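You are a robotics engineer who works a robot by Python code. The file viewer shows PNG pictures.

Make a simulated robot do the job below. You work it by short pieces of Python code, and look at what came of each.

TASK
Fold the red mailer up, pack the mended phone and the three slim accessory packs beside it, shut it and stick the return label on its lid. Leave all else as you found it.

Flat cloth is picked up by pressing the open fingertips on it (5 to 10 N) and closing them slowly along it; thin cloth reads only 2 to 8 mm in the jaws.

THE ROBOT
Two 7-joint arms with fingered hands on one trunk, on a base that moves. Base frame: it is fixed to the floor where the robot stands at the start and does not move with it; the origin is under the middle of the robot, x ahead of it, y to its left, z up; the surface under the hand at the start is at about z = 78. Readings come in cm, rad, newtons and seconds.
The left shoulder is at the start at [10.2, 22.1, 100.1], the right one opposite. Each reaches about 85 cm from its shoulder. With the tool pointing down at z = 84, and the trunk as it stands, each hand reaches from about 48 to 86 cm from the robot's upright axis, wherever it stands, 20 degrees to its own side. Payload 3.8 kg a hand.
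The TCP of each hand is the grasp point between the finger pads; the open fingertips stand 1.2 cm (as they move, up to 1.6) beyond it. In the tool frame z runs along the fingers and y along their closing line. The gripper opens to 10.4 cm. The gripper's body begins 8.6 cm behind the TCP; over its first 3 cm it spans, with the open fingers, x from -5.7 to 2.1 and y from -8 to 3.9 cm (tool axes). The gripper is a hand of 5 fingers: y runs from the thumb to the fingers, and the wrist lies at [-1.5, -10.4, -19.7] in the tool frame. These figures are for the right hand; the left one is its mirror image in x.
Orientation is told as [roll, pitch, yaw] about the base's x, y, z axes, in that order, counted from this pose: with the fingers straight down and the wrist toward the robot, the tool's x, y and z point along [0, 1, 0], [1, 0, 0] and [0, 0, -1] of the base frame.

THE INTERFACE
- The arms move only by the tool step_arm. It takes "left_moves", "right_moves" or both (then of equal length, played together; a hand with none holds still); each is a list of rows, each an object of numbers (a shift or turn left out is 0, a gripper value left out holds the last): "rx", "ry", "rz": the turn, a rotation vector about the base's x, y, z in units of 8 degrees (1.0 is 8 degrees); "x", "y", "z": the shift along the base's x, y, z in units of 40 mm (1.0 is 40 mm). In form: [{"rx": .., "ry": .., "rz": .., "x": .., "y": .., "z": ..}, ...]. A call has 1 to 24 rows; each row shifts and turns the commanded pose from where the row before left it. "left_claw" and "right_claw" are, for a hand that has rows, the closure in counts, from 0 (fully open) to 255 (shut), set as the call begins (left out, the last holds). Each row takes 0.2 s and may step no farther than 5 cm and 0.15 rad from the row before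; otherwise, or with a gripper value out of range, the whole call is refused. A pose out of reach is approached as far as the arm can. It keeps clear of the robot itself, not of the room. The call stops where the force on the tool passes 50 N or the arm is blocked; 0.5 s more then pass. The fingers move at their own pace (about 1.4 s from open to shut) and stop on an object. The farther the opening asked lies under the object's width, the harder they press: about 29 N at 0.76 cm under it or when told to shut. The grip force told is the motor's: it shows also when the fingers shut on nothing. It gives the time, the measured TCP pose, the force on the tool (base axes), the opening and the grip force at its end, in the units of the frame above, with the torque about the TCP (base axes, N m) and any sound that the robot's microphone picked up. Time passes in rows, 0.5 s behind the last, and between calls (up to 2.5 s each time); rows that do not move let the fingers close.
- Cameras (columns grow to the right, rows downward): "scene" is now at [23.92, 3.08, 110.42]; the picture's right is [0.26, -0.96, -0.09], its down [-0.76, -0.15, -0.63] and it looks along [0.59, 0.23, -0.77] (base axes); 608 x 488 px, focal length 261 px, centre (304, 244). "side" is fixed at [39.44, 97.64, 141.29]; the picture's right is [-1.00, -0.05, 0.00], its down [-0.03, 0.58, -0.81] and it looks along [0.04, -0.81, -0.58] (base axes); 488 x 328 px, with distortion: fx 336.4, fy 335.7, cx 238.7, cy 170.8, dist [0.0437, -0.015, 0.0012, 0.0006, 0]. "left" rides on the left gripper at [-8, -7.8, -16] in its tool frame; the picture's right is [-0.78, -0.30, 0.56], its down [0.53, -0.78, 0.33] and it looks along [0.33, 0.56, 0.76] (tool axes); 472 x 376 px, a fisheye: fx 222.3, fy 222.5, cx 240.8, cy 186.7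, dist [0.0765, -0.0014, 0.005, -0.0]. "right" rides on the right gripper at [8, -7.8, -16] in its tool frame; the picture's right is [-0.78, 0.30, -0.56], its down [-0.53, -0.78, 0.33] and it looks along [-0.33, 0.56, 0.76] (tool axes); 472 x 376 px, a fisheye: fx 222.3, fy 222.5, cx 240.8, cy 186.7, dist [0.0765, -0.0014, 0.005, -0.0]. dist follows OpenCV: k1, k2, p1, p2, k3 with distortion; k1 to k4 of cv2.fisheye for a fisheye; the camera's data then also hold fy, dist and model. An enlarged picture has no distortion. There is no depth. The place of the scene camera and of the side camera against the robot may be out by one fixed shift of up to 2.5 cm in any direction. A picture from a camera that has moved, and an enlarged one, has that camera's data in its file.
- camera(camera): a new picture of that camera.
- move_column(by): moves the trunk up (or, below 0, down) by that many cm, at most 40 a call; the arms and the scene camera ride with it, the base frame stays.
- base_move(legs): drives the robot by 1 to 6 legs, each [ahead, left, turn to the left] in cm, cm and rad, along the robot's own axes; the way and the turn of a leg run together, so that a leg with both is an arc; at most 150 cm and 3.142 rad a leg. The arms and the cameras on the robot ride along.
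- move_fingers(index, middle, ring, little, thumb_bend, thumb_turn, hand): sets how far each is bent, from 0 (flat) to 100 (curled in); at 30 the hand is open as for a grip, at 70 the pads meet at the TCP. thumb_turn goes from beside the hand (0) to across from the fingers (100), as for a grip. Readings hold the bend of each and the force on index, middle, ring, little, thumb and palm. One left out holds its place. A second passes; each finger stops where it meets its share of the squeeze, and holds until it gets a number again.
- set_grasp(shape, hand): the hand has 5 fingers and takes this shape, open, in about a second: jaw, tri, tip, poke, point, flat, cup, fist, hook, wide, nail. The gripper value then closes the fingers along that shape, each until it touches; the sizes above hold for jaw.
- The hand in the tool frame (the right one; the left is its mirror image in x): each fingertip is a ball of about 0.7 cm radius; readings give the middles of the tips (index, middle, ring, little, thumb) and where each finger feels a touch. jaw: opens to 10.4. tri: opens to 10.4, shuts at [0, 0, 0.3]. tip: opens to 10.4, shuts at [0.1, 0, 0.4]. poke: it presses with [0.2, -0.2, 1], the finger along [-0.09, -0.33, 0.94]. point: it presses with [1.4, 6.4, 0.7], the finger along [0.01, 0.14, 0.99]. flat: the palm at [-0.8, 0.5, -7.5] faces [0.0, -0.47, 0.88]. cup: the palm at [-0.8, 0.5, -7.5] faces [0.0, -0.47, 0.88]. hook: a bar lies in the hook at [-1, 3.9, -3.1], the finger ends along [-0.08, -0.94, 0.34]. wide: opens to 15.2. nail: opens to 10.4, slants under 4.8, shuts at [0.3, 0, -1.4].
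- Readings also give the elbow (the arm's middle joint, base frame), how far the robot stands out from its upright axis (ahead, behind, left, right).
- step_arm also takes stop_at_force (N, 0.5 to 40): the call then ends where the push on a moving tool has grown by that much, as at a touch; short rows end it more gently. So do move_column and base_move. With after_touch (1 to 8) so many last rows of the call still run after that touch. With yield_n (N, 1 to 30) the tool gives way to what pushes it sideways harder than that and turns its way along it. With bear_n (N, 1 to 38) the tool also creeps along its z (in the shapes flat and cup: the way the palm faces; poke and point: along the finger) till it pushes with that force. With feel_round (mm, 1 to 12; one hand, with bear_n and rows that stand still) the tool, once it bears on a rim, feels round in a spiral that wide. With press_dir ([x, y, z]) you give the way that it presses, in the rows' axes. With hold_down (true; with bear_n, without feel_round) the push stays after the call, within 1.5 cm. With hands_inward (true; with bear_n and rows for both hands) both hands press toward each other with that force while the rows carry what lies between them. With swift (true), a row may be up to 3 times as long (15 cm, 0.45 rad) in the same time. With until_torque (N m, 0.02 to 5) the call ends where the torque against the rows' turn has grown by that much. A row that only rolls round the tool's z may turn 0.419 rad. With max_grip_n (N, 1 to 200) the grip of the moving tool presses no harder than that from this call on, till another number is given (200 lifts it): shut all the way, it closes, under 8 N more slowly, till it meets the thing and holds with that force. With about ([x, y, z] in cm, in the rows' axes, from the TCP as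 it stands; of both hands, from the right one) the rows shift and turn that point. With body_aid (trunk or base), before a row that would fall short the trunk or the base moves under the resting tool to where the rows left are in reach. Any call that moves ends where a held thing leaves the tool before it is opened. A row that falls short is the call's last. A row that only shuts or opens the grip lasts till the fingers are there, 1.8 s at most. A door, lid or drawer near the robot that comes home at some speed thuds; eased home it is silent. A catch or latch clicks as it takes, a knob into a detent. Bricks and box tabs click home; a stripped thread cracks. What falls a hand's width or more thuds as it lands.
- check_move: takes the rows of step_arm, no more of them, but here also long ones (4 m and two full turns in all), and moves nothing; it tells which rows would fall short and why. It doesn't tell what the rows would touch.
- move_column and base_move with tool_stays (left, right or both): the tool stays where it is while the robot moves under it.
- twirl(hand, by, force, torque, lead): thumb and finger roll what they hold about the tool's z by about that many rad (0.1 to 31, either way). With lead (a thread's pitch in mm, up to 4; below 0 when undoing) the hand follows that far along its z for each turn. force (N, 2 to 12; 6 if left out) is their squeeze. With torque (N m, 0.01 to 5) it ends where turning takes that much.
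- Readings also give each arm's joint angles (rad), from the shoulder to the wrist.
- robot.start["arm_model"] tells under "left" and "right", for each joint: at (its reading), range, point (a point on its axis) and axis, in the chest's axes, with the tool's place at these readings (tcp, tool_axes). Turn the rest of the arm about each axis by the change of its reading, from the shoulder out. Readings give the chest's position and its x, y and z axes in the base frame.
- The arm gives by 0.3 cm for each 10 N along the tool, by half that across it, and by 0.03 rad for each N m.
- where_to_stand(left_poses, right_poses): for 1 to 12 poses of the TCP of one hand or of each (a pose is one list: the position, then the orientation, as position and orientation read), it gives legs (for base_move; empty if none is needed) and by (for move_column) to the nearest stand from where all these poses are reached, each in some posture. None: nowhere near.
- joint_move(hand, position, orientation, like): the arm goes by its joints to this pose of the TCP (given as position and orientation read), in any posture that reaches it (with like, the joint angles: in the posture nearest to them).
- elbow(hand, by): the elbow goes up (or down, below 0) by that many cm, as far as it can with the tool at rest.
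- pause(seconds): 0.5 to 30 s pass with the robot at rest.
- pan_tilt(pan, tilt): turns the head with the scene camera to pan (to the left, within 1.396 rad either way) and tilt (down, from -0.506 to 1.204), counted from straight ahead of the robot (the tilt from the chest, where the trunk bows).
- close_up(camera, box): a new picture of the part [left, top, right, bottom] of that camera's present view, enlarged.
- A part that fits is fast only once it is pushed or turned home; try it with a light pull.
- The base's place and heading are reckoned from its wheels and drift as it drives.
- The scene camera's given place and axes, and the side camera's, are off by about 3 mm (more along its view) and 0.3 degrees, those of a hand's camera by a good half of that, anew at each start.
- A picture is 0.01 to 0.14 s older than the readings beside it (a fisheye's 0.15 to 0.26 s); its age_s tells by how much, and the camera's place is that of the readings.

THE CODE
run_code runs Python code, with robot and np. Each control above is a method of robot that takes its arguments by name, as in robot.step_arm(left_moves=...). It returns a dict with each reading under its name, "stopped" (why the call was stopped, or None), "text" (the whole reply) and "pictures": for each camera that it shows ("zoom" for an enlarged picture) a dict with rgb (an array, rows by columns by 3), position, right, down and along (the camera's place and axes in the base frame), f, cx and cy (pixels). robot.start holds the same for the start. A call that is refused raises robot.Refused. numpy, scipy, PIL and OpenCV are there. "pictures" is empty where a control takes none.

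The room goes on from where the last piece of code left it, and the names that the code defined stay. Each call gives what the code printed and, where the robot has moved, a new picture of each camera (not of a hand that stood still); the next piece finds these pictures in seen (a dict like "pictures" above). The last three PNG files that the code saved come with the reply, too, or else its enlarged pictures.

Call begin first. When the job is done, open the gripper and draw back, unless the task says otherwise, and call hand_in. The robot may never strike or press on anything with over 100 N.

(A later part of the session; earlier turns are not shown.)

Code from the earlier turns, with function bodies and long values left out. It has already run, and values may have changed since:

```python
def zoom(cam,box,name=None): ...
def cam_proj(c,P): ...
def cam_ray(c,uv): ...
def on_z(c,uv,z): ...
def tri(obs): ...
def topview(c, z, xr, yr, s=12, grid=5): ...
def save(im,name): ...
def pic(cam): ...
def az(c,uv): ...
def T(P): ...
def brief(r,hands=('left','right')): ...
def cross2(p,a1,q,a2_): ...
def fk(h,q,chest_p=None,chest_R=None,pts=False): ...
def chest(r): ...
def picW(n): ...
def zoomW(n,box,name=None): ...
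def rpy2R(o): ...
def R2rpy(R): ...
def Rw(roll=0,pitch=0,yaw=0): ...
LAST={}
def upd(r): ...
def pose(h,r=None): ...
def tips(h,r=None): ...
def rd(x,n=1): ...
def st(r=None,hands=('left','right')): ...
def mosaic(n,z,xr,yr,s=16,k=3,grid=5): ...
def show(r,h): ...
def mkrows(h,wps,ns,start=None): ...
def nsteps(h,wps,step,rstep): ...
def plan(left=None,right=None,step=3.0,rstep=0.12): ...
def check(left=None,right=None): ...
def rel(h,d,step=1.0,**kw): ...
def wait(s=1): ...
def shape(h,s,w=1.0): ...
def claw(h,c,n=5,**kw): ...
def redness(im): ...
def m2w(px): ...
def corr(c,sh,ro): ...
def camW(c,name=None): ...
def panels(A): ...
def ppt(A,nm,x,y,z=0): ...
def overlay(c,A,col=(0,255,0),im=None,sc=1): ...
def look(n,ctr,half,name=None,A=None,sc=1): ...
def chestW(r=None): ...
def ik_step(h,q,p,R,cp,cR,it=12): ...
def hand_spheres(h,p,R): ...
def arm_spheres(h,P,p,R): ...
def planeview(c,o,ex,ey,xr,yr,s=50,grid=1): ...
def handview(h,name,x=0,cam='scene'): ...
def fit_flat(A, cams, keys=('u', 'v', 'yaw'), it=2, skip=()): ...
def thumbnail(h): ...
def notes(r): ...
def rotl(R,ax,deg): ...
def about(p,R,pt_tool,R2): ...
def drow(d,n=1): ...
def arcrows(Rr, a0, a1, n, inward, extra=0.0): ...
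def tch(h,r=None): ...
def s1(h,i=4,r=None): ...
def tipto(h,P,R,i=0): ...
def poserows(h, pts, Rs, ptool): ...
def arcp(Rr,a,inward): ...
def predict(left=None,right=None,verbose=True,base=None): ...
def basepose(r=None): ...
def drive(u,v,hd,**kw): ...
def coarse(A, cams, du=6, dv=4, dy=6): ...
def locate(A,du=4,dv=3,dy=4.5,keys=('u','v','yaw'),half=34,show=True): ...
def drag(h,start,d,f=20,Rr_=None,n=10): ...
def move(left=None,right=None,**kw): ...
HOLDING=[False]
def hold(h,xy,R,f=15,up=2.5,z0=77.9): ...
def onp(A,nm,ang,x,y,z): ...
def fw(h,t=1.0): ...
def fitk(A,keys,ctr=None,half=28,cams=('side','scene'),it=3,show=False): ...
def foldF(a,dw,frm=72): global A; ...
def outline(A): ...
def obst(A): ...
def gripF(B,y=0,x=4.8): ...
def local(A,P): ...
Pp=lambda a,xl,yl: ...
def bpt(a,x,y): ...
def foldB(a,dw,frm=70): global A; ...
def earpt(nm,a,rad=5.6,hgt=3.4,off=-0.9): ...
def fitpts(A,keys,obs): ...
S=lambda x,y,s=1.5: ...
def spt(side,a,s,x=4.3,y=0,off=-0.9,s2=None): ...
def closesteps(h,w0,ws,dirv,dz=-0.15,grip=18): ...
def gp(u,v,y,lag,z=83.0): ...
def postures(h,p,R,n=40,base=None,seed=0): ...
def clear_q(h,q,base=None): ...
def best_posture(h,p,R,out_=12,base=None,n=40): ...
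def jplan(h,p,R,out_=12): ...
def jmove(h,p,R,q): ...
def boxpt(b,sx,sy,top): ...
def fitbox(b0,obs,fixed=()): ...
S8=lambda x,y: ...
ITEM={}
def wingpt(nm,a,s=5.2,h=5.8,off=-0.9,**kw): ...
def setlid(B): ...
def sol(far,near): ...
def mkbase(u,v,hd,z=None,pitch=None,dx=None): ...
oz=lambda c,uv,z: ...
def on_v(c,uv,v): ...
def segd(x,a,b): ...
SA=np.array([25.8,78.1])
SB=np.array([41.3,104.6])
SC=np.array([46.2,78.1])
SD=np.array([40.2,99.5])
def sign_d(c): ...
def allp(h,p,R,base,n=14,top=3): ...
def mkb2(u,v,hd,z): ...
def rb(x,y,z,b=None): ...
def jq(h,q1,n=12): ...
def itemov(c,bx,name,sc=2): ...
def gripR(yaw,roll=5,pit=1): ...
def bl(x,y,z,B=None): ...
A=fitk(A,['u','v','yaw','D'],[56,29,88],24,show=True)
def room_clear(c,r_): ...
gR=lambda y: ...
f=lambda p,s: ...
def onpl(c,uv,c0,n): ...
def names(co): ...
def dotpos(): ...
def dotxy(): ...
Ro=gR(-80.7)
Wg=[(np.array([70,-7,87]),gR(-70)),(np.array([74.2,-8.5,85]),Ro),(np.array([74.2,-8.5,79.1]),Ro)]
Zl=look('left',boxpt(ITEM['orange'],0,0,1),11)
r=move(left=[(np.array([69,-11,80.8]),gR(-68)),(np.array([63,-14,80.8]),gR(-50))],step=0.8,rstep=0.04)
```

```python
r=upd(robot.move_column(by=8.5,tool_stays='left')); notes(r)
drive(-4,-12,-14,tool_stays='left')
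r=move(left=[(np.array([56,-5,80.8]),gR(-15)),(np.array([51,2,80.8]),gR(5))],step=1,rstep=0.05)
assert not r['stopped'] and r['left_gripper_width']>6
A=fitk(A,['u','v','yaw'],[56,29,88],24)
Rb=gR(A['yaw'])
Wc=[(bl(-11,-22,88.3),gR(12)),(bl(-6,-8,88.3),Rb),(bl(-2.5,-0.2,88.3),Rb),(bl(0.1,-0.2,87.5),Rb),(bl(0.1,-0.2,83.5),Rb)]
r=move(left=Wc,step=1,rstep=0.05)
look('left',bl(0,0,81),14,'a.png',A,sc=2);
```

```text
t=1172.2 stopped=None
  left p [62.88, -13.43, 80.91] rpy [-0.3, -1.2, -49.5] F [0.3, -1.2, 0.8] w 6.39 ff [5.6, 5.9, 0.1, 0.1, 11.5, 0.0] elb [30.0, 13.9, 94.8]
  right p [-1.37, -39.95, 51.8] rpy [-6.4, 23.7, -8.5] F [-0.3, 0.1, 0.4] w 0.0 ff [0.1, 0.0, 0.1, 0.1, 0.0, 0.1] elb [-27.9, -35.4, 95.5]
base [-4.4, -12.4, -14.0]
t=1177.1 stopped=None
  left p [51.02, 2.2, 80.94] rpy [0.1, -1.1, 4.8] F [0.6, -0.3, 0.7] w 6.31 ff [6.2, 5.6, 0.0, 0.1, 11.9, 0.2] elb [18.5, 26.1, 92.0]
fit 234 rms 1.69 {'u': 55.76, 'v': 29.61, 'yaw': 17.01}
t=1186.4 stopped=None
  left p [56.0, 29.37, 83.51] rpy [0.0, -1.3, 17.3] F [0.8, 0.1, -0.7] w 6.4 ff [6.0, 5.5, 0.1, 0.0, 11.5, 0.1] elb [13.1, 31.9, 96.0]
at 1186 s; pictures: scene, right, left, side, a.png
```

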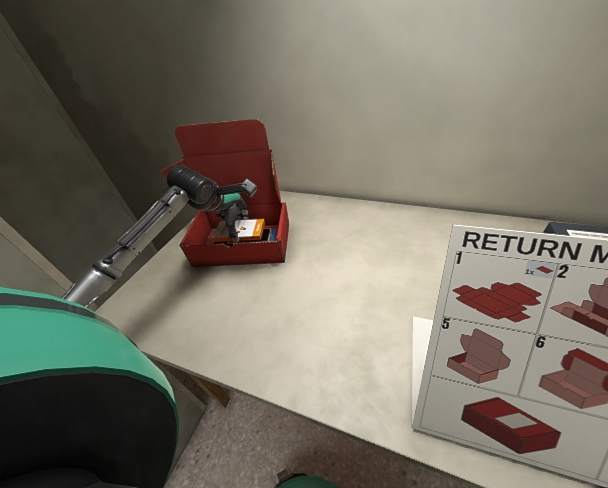

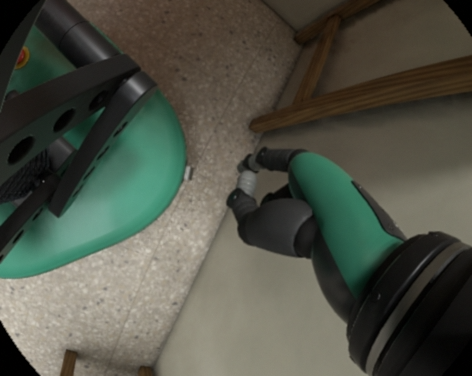

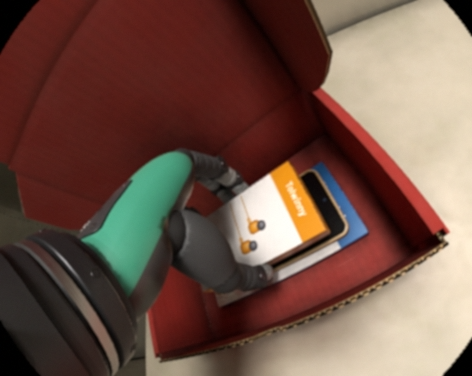

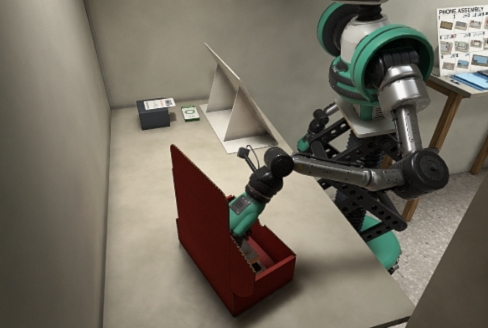

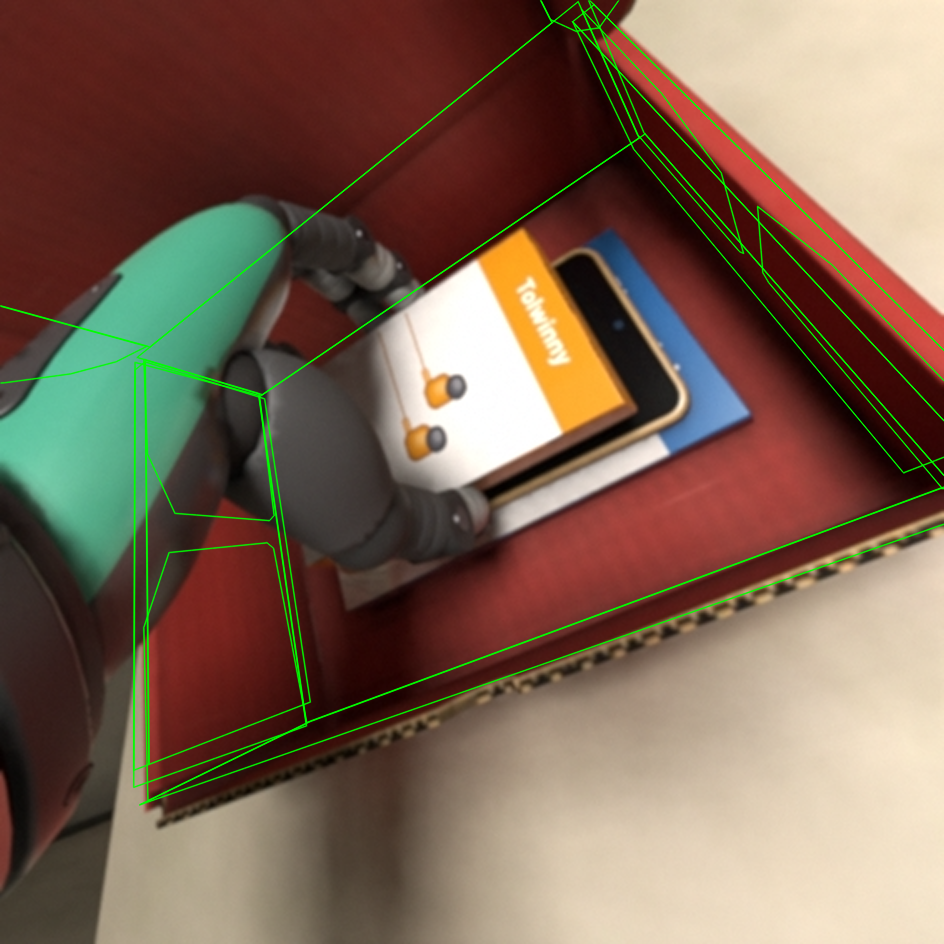

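```python
r=move(left=(bl(0,-0.35,81.0),Rb),step=0.15,stop_at_force=2.5)
assert r['stopped']
HOLDING[0]=False
r=claw('left',62,6); st(r,('left',))
r=move(left=[(bl(0,-0.35,85),Rb),(bl(-0.4,-0.2,89),Rb),(bl(-6,0,92),Rb)],step=1.2)
Zl=look('left',bl(0,0,80),15,'a.png',sc=2);
r=move(left=[(bl(-9,-10,92),Rw(yaw=5)),(np.array([57,-2,90]),Rw(yaw=-30)),(np.array([62,-14,88]),Rw(yaw=-55))],step=2.5); print(LAST['left_joint angles'])
shape('left','wide',2.0); print(LAST['left_gripper_width'],rd(np.array(LAST['left_fingertips']),2))
for c_l in (15,25,35,45,60):
    r=claw('left',c_l,4); print(c_l,r['left_gripper_width'],rd(np.array(LAST['left_fingertips']),2))
```

```text
t=1189.9 stopped=stopped in row 15 (left hand): the force on the tool changed by as much as was asked; the commanded pose now lies on the row's line, as far along as the tool got
  left p [55.83, 29.23, 81.7] rpy [0.1, -0.8, 16.9] F [0.0, 0.0, 1.7] w 6.42 ff [6.1, 5.5, 0.0, 0.0, 11.6, 0.0] elb [13.0, 31.8, 95.6]
t=1192.1 stopped=None
  left p [55.78, 29.25, 81.66] rpy [0.1, -0.8, 16.9] F [-0.5, 0.5, -0.3] w 7.96 ff [0.0, 0.1, 0.0, 0.1, 0.1, 0.0] elb [13.0, 31.8, 96.1]
t=1195.1 stopped=None
  left p [50.04, 27.97, 91.75] rpy [0.1, -0.9, 16.9] F [-0.7, 0.7, -0.3] w 7.96 ff [0.0, 0.1, 0.0, 0.0, 0.1, 0.0] elb [10.8, 32.5, 96.0]
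t=1199.6 stopped=None
  left p [61.94, -14.14, 88.17] rpy [-0.2, 0.3, -55.1] F [0.8, 1.0, 0.5] w 7.96 ff [0.0, 0.0, 0.0, 0.0, 0.0, 0.0] elb [32.0, 13.6, 97.8]
[1.098, 0.449, -0.611, 1.344, 0.977, -1.332, -0.258]
15.13 [[-0.64, 8.24, -1.41], [1.15, 8.34, -1.35], [2.78, 8.22, -1.68], [4.61, 7.82, -3.79], [-0.02, -8.4, -1.52]]
15 14.31 [[-0.69, 7.73, -1.01], [1.13, 7.81, -0.94], [2.78, 7.85, -1.24], [4.52, 7.39, -3.42], [-0.01, -7.76, -0.93]]
25 13.66 [[-0.61, 7.5, -0.84], [1.11, 7.44, -0.63], [2.83, 7.57, -1.1], [4.39, 7.23, -3.07], [-0.01, -7.6, -0.75]]
35 13.15 [[-0.63, 7.15, -0.57], [1.13, 7.2, -0.5], [2.79, 7.28, -0.72], [4.22, 6.88, -2.91], [0.09, -7.28, -0.59]]
45 12.46 [[-0.69, 6.92, -0.4], [1.12, 7.01, -0.23], [2.7, 7.11, -0.58], [4.33, 6.69, -2.69], [-0.03, -6.95, -0.25]]
60 11.5 [[-0.59, 6.39, -0.05], [1.04, 6.5, 0.17], [2.69, 6.6, -0.35], [4.26, 6.26, -2.39], [0.03, -6.52, -0.1]]
at 1210 s; pictures: scene, left, side, a.png
```

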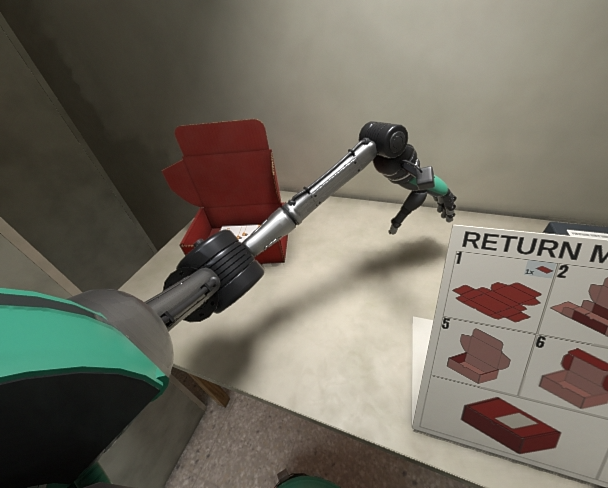

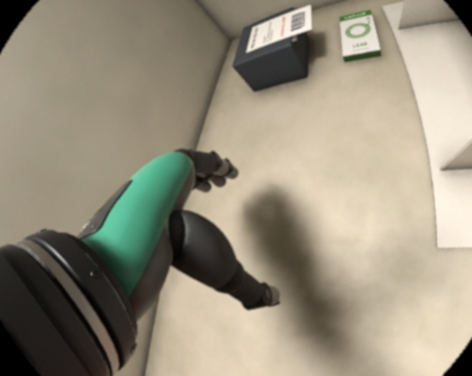

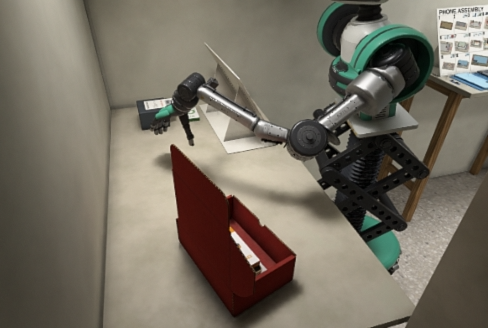

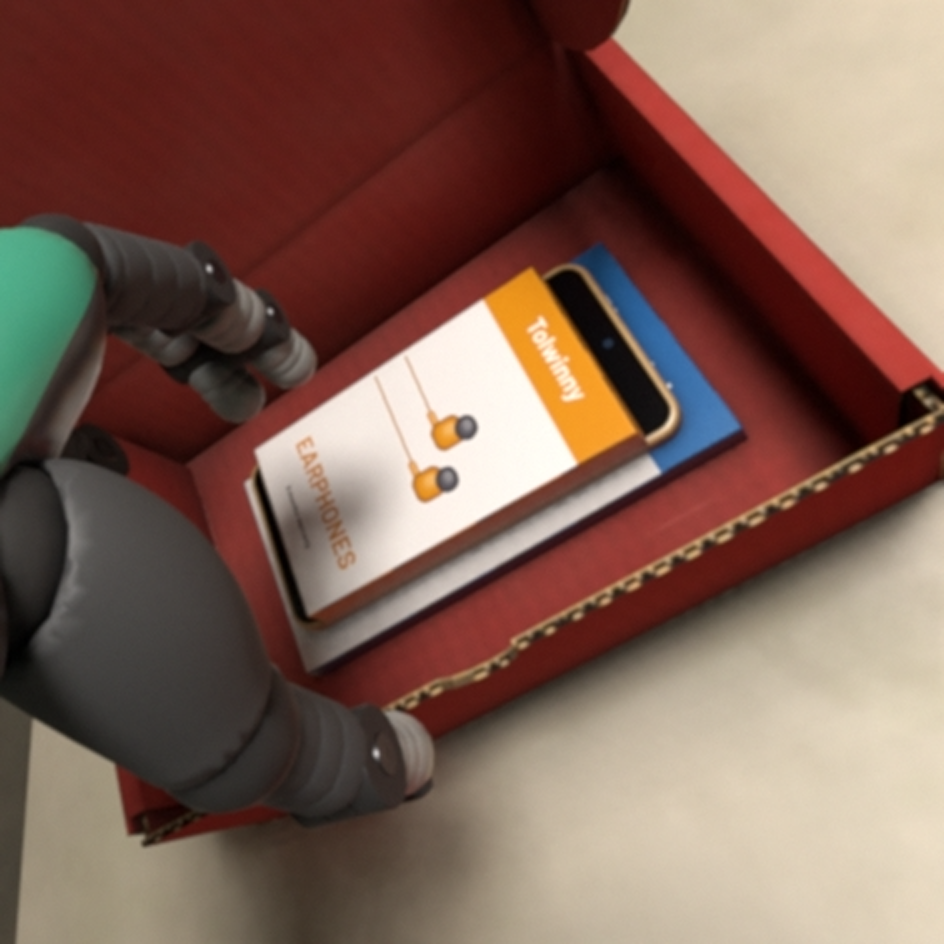

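```python
drive(-1.5,-16.5,-31,tool_stays='left')
r=upd(robot.move_column(by=-9,tool_stays='left')); notes(r); st(r,('left',)); print(chestW()[0],LAST['left_joint angles'])
r=move(left=[(np.array([62,-22,86]),Rw(yaw=-80)),(np.array([60,-27,84]),Rw(yaw=-100))],step=1.5,rstep=0.08,left_claw=33); print(LAST['left_joint angles'])
Zg=look('left',[50,-42,82],22); itemov(Zg,ITEM['green'],'a.png')
```

```text
t=1214.3 stopped=None
  left p [62.04, -14.43, 88.12] rpy [0.2, 0.2, -55.3] F [-0.4, -0.5, -0.6] w 11.57 ff [0.0, 0.0, 0.0, 0.1, 0.0, 0.0] elb [35.1, 17.3, 99.1]
  right p [-6.86, -43.6, 51.86] rpy [-6.4, 23.8, -25.6] F [0.0, 0.3, -0.6] w 0.0 ff [0.0, 0.0, 0.0, 0.0, 0.0, 0.0] elb [-30.3, -31.8, 95.4]
base [-1.1, -16.0, -30.7]
t=1216.4 stopped=None
  left p [62.09, -14.38, 88.09] rpy [0.2, 0.2, -55.3] F [-0.1, -0.6, -0.3] w 11.57 ff [0.0, 0.1, 0.0, 0.0, 0.1, 0.1] elb [38.6, 16.9, 92.6]
[  3.85420374 -18.99995036 102.95      ] [0.742, 1.168, -0.045, 1.962, 1.353, -1.442, 0.007]
t=1219.0 stopped=None
  left p [59.97, -27.08, 84.07] rpy [-0.2, 0.1, -99.8] F [0.2, -0.5, 0.2] w 13.3 ff [0.1, 0.0, 0.0, 0.0, 0.0, 0.0] elb [43.8, 5.1, 89.1]
[1.148, 0.756, -0.442, 1.611, 1.454, -1.609, -0.672]
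at 1219 s; pictures: scene, right, left, side, a.png
```

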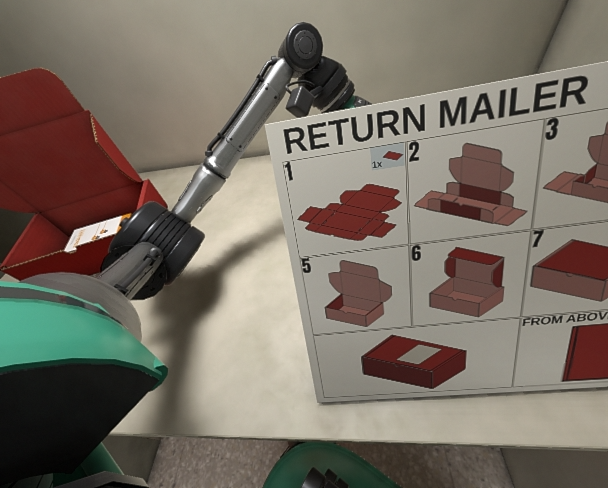

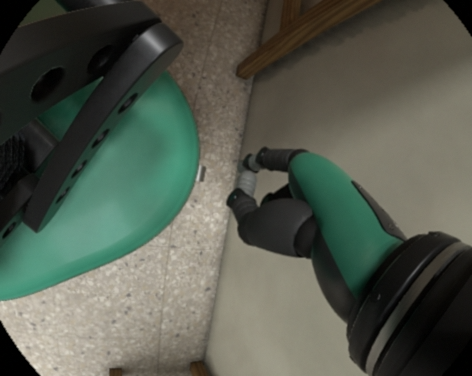

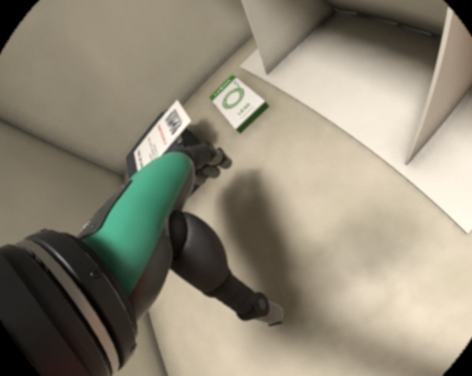

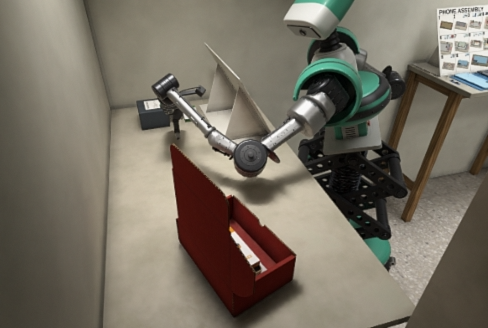

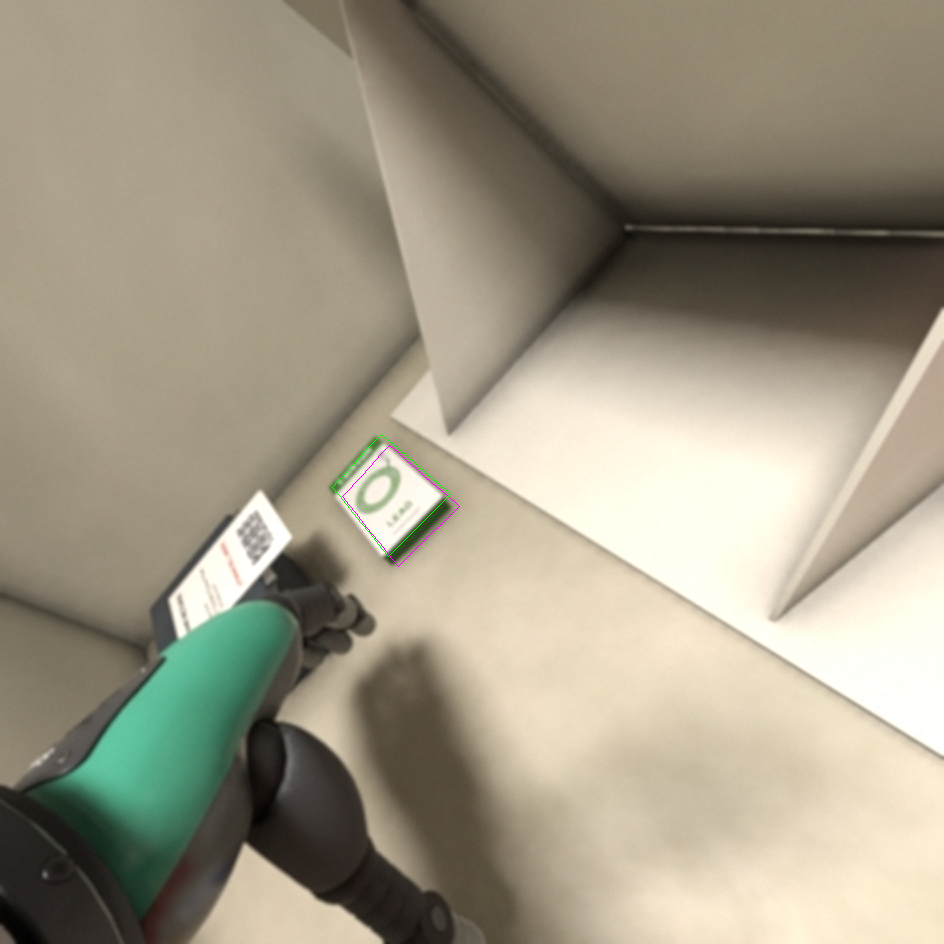

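```python
fpx=lambda p,s:(np.array(p)+0.5)/s-0.5
print('supports',rd(oz(Zg,fpx((449,435),2),78.4)),rd(oz(Zg,fpx((774,621),2),78.4)),'base corner',rd(oz(Zg,fpx((391,415),2),78.4)))
print('label',rd(oz(Zg,fpx((261,490),2),85.45)),rd(oz(Zg,fpx((292,537),2),85.45)))
print('green',[rd(oz(Zg,fpx(p,2),79.4)) for p in [(379,437),(449,497),(386,556),(331,488)]])
r=upd(robot.elbow(hand='left',by=6)); notes(r); st(r,('left',)); print(LAST['left_joint angles'])
```

```text
supports [46.3, -48.7, 78.4] [45.0, -23.7, 78.4] base corner [47.7, -56.9, 78.4]
label [59.3, -50.9, 85.4] [59.0, -43.4, 85.4]
green [[50.0, -54.2, 79.4], [49.9, -42.4, 79.4], [55.7, -42.7, 79.4], [55.8, -54.4, 79.4]]
t=1220.0 stopped=None
  left p [59.96, -27.08, 84.07] rpy [-0.1, 0.1, -99.7] F [-0.0, -0.3, 0.4] w 13.3 ff [0.1, 0.0, 0.0, 0.0, 0.0, 0.0] elb [44.8, 8.7, 94.2]
[1.391, 0.963, -0.845, 1.614, 1.703, -1.381, -0.668]
at 1220 s; pictures: scene, side
```

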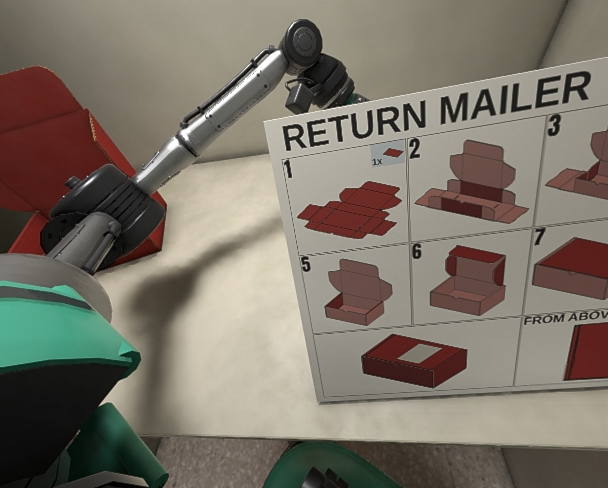

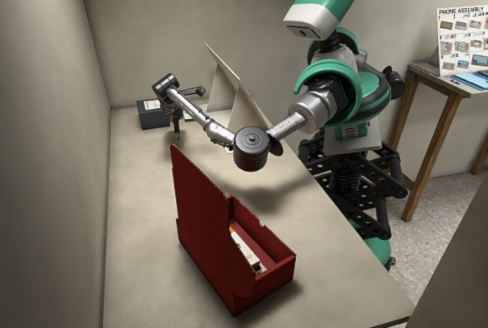

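```python
def sign_d(c):
    x=np.array([c[0],c[2]]); dv=max(c[1]+15.3,0)
    m=min(np.hypot(segd(x,SA,SB),dv),np.hypot(segd(x,SA,np.array([47.4,78.4])),dv))
    cr=lambda a,b:(b-a)[0]*(x-a)[1]-(b-a)[1]*(x-a)[0]
    dd=0 if (cr(SA,SD)<0 and cr(SD,SC)<0 and x[1]>78) else min(segd(x,SA,SD),segd(x,SD,SC))
    for lo,hi in ((-24.5,-23),(-49.5,-48)): m=min(m,np.hypot(dd,max(lo-c[1],c[1]-hi,0)))
    return m
Rg_=Rw(yaw=-98)
Wg=[(np.array([56,-31,82]),Rw(yaw=-100)),(np.array([52.5,-36,81.3]),Rw(yaw=-100)),(np.array([52.1,-42,81]),Rg_),(np.array([52.1,-48.4,81]),Rg_),(np.array([52.1,-48.4,78.3]),Rg_)]
for i in range(1,6): predict(left=Wg[:i])
r=move(left=Wg[:2],step=1,rstep=0.05,stop_at_force=4)
look('side',[52,-40,88],20,'a.png',sc=2);
```

```text
pred left err 0.000 q [1.36, 0.91, -0.89, 1.72, 1.62, -1.3, -0.55] elb [44.9, 7.5, 93.4] {'table': 7.5, 'sign': 5.8, 'prn': 6.9, 'tray': 4.8}
 pred arm-arm 46.1
 pred left err 0.000 q [1.38, 0.8, -0.95, 1.75, 1.52, -1.27, -0.41] elb [45.6, 4.2, 92.5] {'table': 6.6, 'sign': 2.7, 'prn': 3.6, 'tray': 4.8}
 pred arm-arm 45.4
 pred left err 0.000 q [1.45, 0.62, -1.01, 1.61, 1.43, -1.25, -0.34] elb [46.2, -1.3, 92.3] {'table': 6.4, 'sign': 2.7, 'prn': 3.0, 'tray': 4.8}
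 pred arm-arm 44.2
 pred left err 0.000 q [1.52, 0.41, -1.06, 1.38, 1.38, -1.23, -0.35] elb [45.9, -7.6, 93.0] {'table': 6.4, 'sign': 2.7, 'prn': 3.0, 'tray': 4.8}
 pred arm-arm 42.6
 pred left err 0.000 q [1.48, 0.41, -1.07, 1.38, 1.36, -1.19, -0.37] elb [45.6, -7.3, 91.9] {'table': 6.0, 'sign': 2.7, 'prn': 1.4, 'tray': 4.8}
 pred arm-arm 42.5
t=1225.3 stopped=None
  left p [52.5, -35.96, 81.49] rpy [-0.3, 0.1, -100.0] F [-0.3, 0.6, -0.2] w 13.3 ff [0.1, 0.0, 0.0, 0.0, 0.0, 0.0] elb [45.8, 4.1, 92.4]
at 1225 s; pictures: scene, left, side, a.png
```

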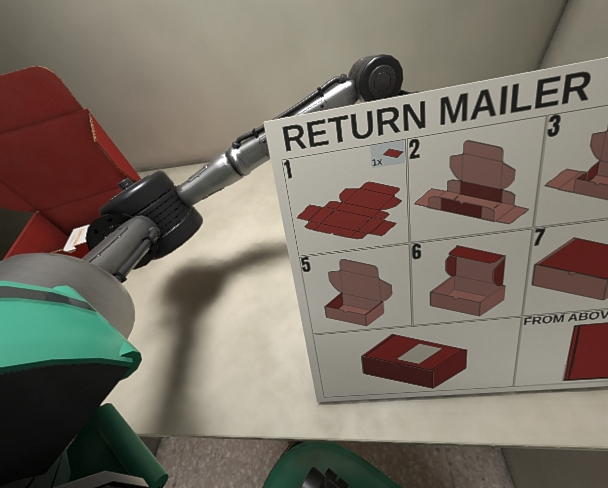

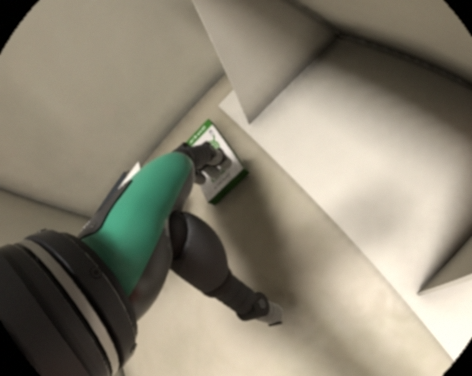

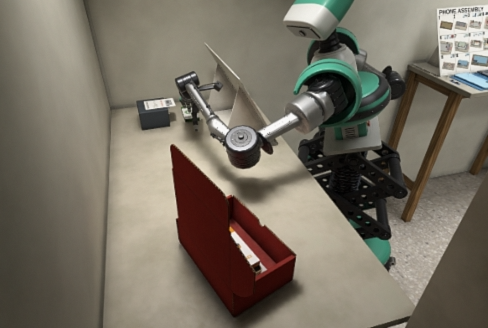

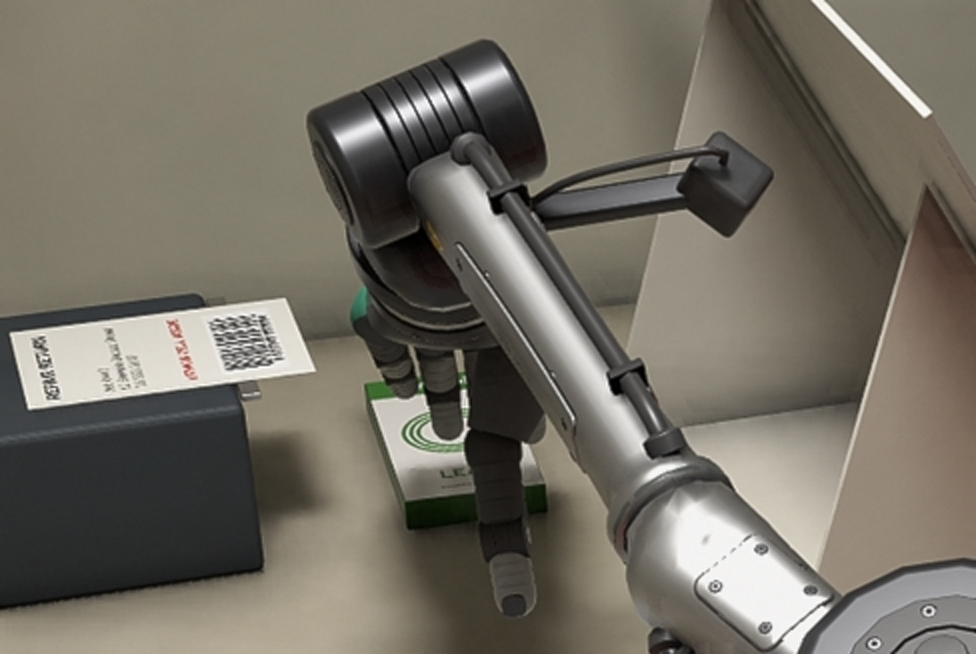

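```python
r=move(left=Wg[2],step=1,rstep=0.05,stop_at_force=3)
assert not r['stopped']
r=move(left=Wg[3],step=0.8,rstep=0.05,stop_at_force=3)
look('side',[52,-42,86],18,'a.png',sc=2);
Zg=look('left',[52,-48,79],13); itemov(Zg,ITEM['green']+[0.2,0,0,0,0,0],'b.png')
```

```text
t=1228.1 stopped=None
  left p [52.09, -42.13, 80.7] rpy [-0.1, -0.2, -98.0] F [0.3, -0.2, 0.5] w 13.3 ff [0.0, 0.0, 0.1, 0.1, 0.1, 0.0] elb [46.1, -1.5, 92.3]
t=1231.0 stopped=None
  left p [52.22, -48.37, 81.12] rpy [0.5, 0.2, -98.1] F [-0.5, -0.9, -0.6] w 13.3 ff [0.0, 0.0, 0.0, 0.0, 0.0, 0.0] elb [45.9, -7.6, 92.8]
at 1231 s; pictures: scene, left, side, a.png, b.png
```

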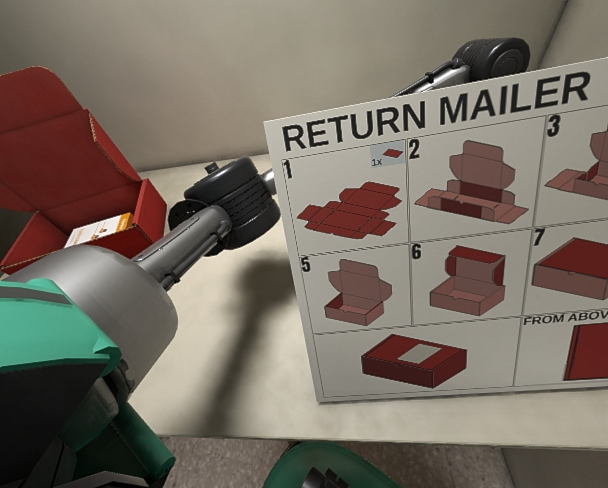

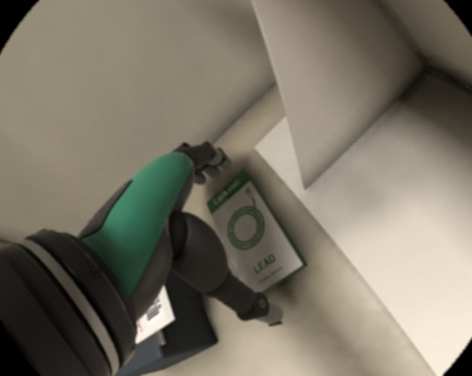

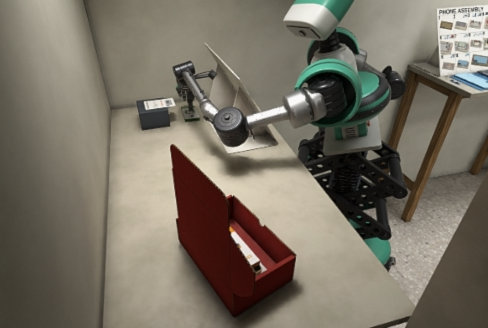

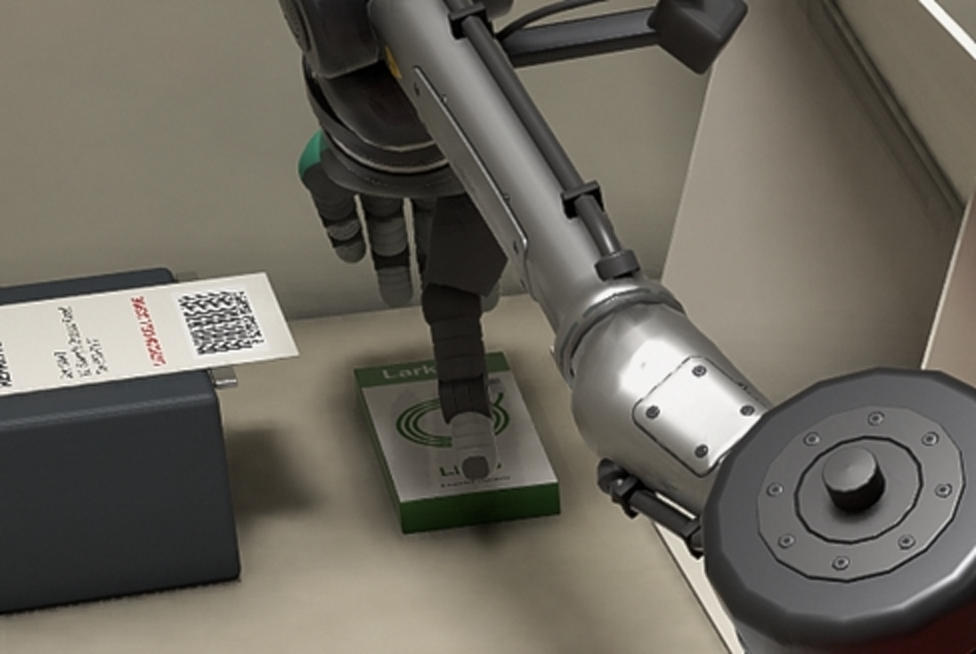

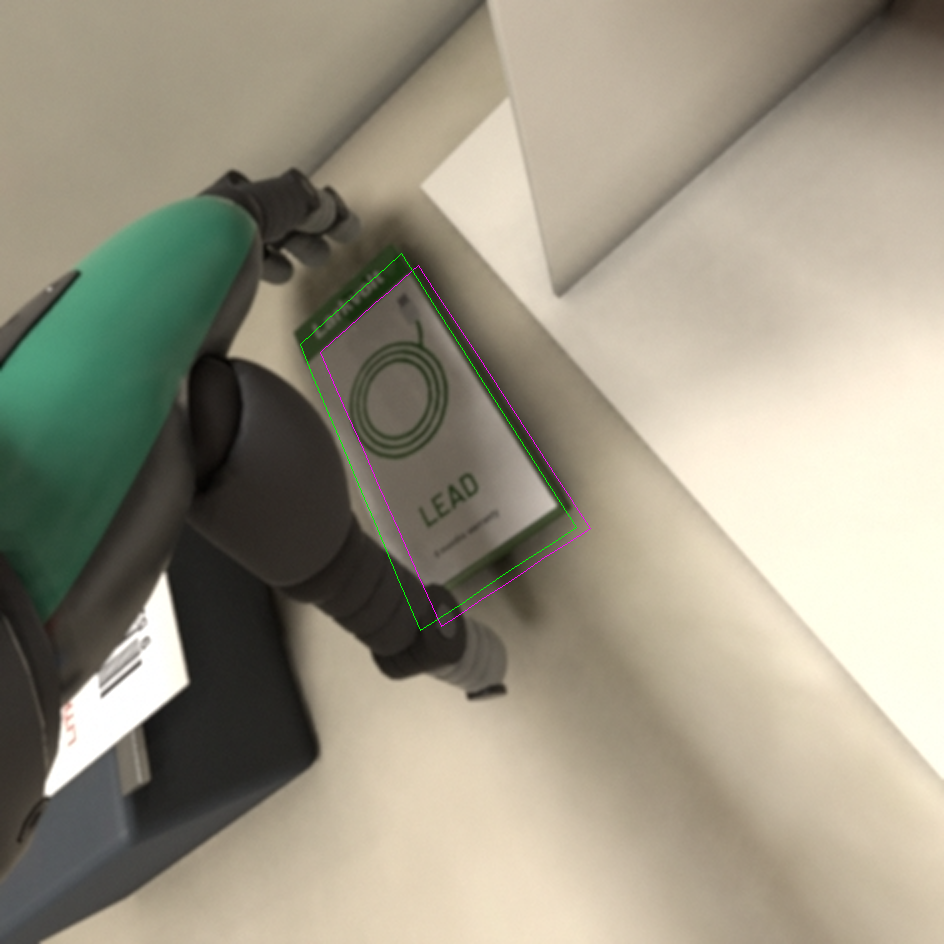

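```python
r=move(left=[(np.array([52.2,-48.9,80.8]),Rg_),(np.array([52.2,-48.9,78.95]),Rg_)],step=0.4,stop_at_force=2.5)
assert not r['stopped']
r=claw('left',110,8,max_grip_n=6); st(r,('left',)); print(rd(tips('left'),2),tch('left'))
look('side',[52,-46,82],14,'a.png',sc=2);
Zg=look('left',[52,-48,79],13,'b.png',sc=2)
```

```text
t=1232.9 stopped=None
  left p [52.21, -48.98, 78.93] rpy [0.1, -0.1, -98.2] F [-0.4, -0.6, -0.6] w 13.3 ff [0.0, 0.1, 0.0, 0.0, 0.0, 0.0] elb [45.9, -7.6, 92.3]
t=1235.3 stopped=None
  left p [52.09, -48.84, 79.3] rpy [0.1, -0.1, -98.1] F [-0.4, -0.1, 5.1] w 10.76 ff [7.2, 0.5, 0.7, 0.0, 9.8, 0.0] elb [45.8, -7.5, 92.5]
[[50.53, -55.12, 79.2], [52.25, -55.16, 79.11], [53.94, -55.24, 79.28], [55.64, -55.02, 81.24], [53.02, -42.14, 79.48]] [(0, [-0.68, 5.91, -0.11]), (1, [1.04, 5.72, 0.23]), (2, [2.72, 5.54, -0.01]), (4, [0.19, -6.21, -0.07])]
at 1235 s; pictures: scene, left, side, a.png, b.png
```

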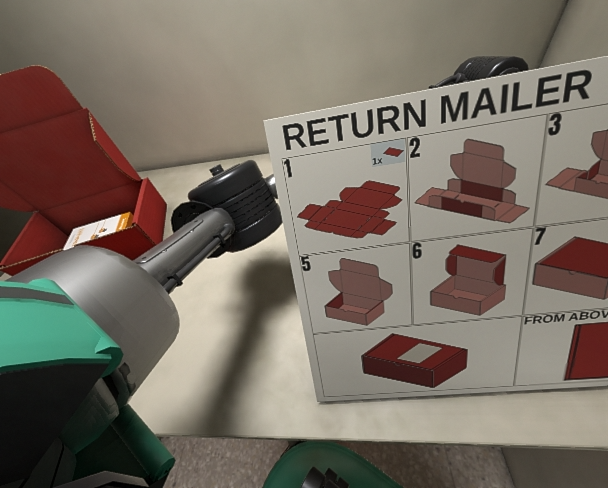

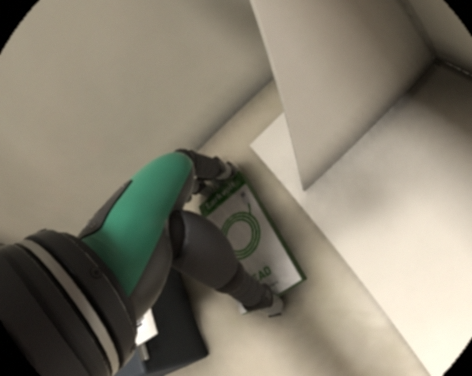

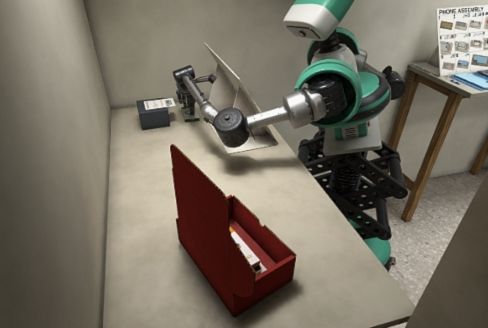

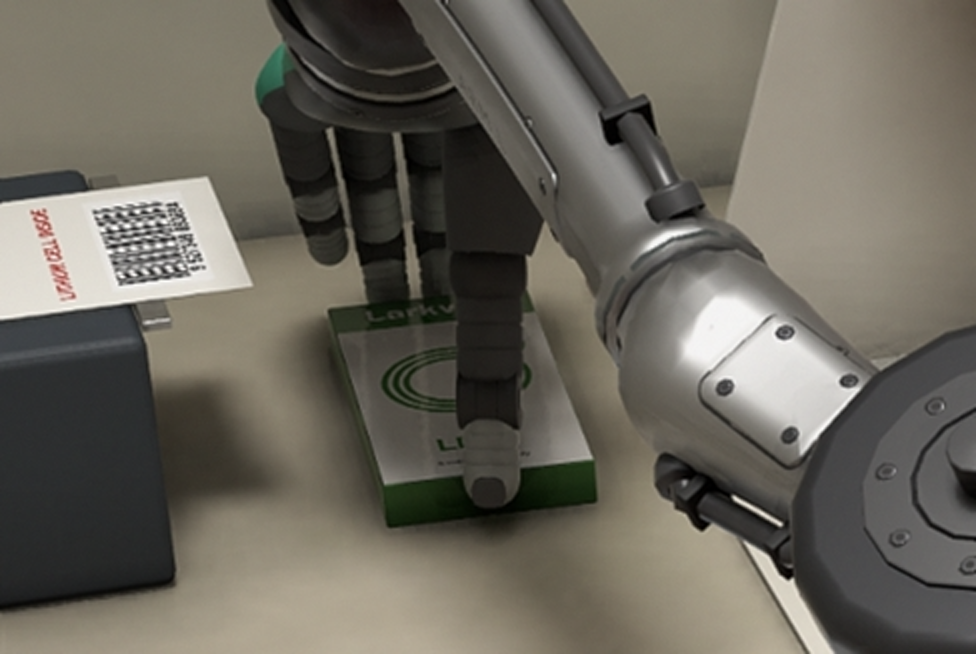

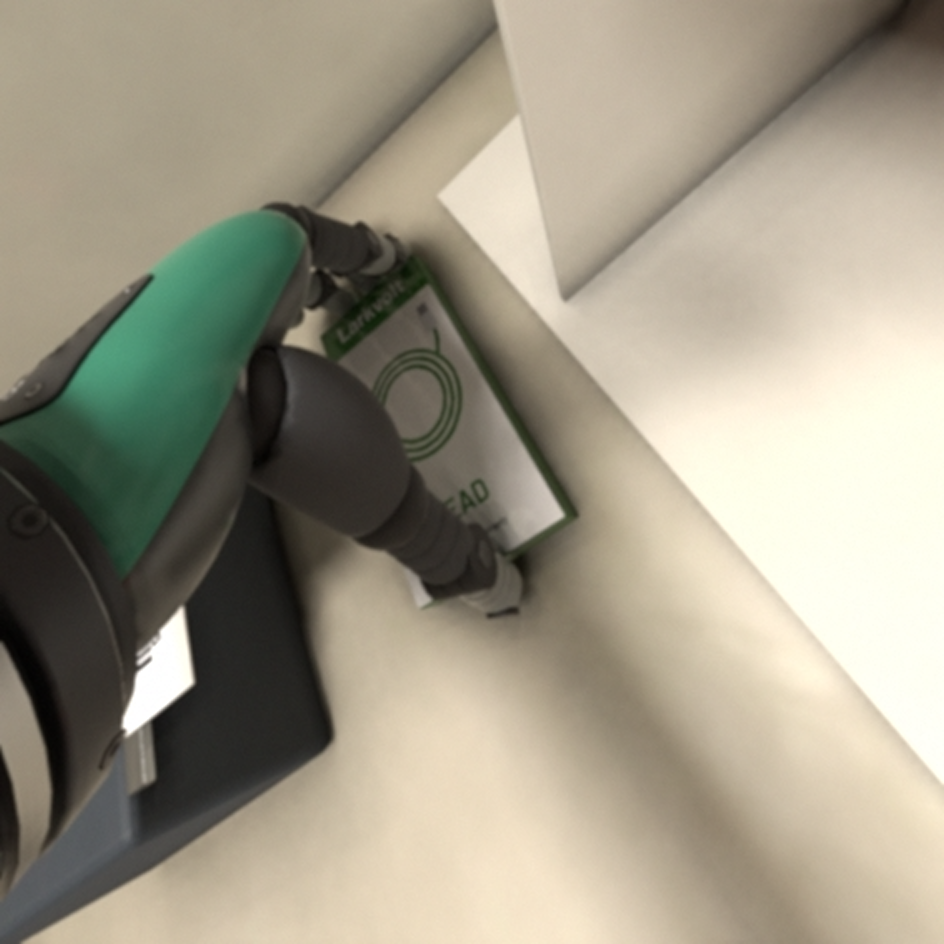

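```python
r=claw('left',46,5); st(r,('left',))
r=move(left=(np.array([52.2,-48.9,78.72]),Rg_),step=0.15,stop_at_force=2.5); print(rd(tips('left'),2))
z_=78.72
Wd=[(np.array([52.4,-42,z_]),Rw(yaw=-96)),(np.array([53,-36,z_]),Rw(yaw=-98))]
predict(left=Wd)
r=move(left=Wd,step=0.6,rstep=0.04,stop_at_force=4)
Zg=look('left',pose('left')[0],13,'b.png',sc=2)
```

```text
t=1237.7 stopped=None
  left p [52.1, -48.83, 79.27] rpy [0.0, 0.1, -98.1] F [-0.2, 0.4, 0.0] w 12.47 ff [0.1, 0.0, 0.0, 0.0, 0.1, 0.0] elb [45.8, -7.9, 92.4]
t=1238.9 stopped=None
  left p [52.42, -48.91, 78.41] rpy [0.2, -0.2, -98.1] F [0.1, -0.3, 1.3] w 12.48 ff [0.0, 1.5, 0.0, 0.0, 0.2, 0.1] elb [45.9, -8.0, 92.0]
[[50.92, -55.67, 78.76], [52.52, -56.0, 78.67], [54.17, -56.24, 79.04], [55.79, -56.08, 81.04], [53.46, -41.99, 78.83]]
 pred left err 0.000 q [1.35, 0.81, -0.98, 1.74, 1.49, -1.21, -0.41] elb [45.3, 4.6, 91.7] {'table': 5.6, 'sign': 2.4, 'prn': 1.0, 'tray': 6.0}
 pred arm-arm 43.0
t=1244.5 stopped=None
  left p [52.62, -36.23, 78.75] rpy [-0.3, 0.1, -98.0] F [0.1, 0.2, -0.1] w 12.47 ff [0.1, 0.1, 0.2, 0.1, 0.0, 0.0] elb [45.5, 4.5, 91.4]
at 1244 s; pictures: scene, left, side, b.png
```

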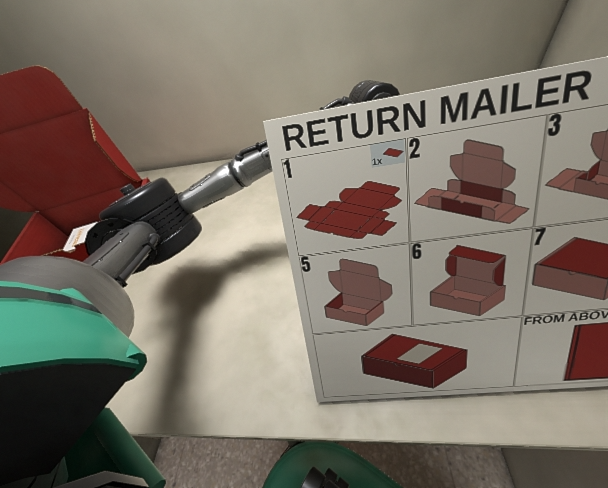

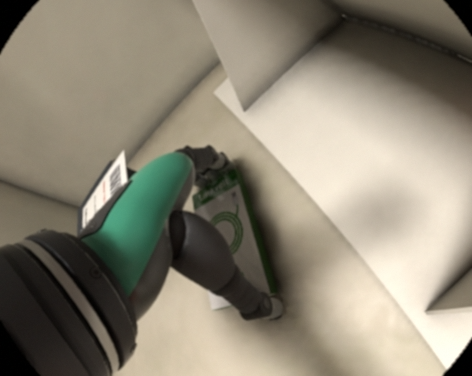

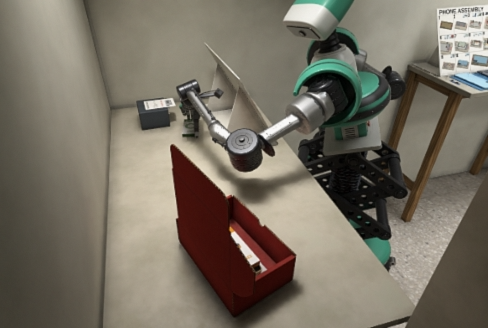

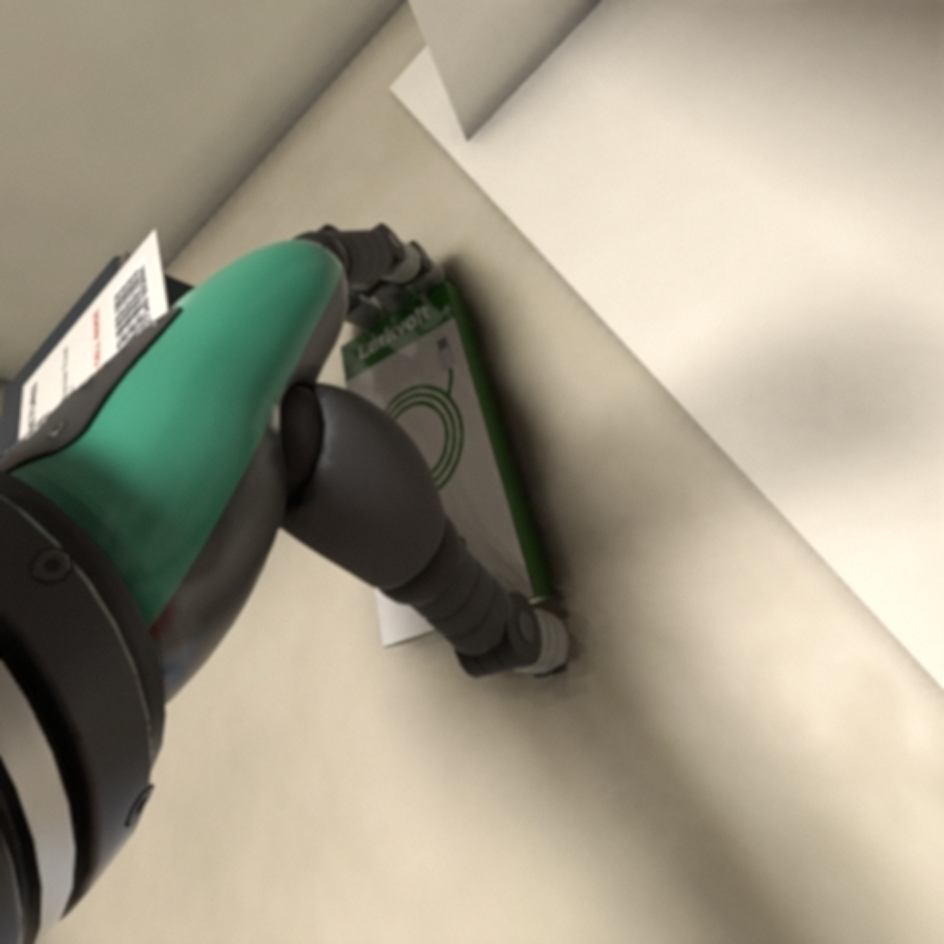

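```python
r=move(left=(np.array([54.2,-35,z_]),Rw(yaw=-104)),step=0.5,rstep=0.04,stop_at_force=4)
r=claw('left',75,6,max_grip_n=4); st(r,('left',)); print(rd(tips('left'),2),tch('left'))
Wd=[(np.array([57,-28,78.9]),Rw(yaw=-102)),(np.array([61,-20,78.9]),Rw(yaw=-98))]
predict(left=Wd)
HOLDING[0]=True
r=move(left=Wd,step=0.6,rstep=0.04)
Zg=look('left',pose('left')[0],13,'b.png',sc=2)
```

```text
t=1245.8 stopped=None
  left p [54.3, -34.83, 78.61] rpy [0.2, 0.2, -103.8] F [-0.2, 0.3, -0.1] w 12.47 ff [0.2, 0.0, 0.0, 0.0, 0.0, 0.0] elb [45.5, 4.5, 91.7]
t=1247.4 stopped=None
  left p [54.29, -34.83, 78.87] rpy [0.2, 0.2, -103.8] F [-0.3, 0.5, 2.4] w 11.64 ff [2.7, 1.4, 2.3, 0.0, 6.4, 0.0] elb [45.4, 4.6, 92.0]
[[52.16, -41.12, 79.01], [53.72, -41.49, 78.86], [55.5, -41.87, 79.07], [57.1, -41.52, 80.87], [55.83, -28.43, 79.1]] [(0, [-0.59, 6.01, -0.55]), (1, [0.98, 6.32, 0.23]), (2, [2.79, 5.98, -0.32]), (4, [0.0, -5.9, -0.65])]
 pred left err 0.000 q [1.21, 1.17, -0.82, 1.66, 1.8, -1.26, -0.83] elb [41.9, 14.3, 94.7] {'table': 6.3, 'sign': 4.6, 'prn': 4.0, 'tray': 3.9}
 pred arm-arm 45.7
t=1253.9 stopped=None
  left p [61.11, -20.18, 78.98] rpy [-0.3, -0.1, -98.0] F [0.1, -0.7, -0.2] w 11.6 ff [1.4, 1.0, 1.6, 0.0, 3.9, 0.0] elb [42.2, 14.3, 94.5]
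at 1254 s; pictures: scene, left, side, b.png
```

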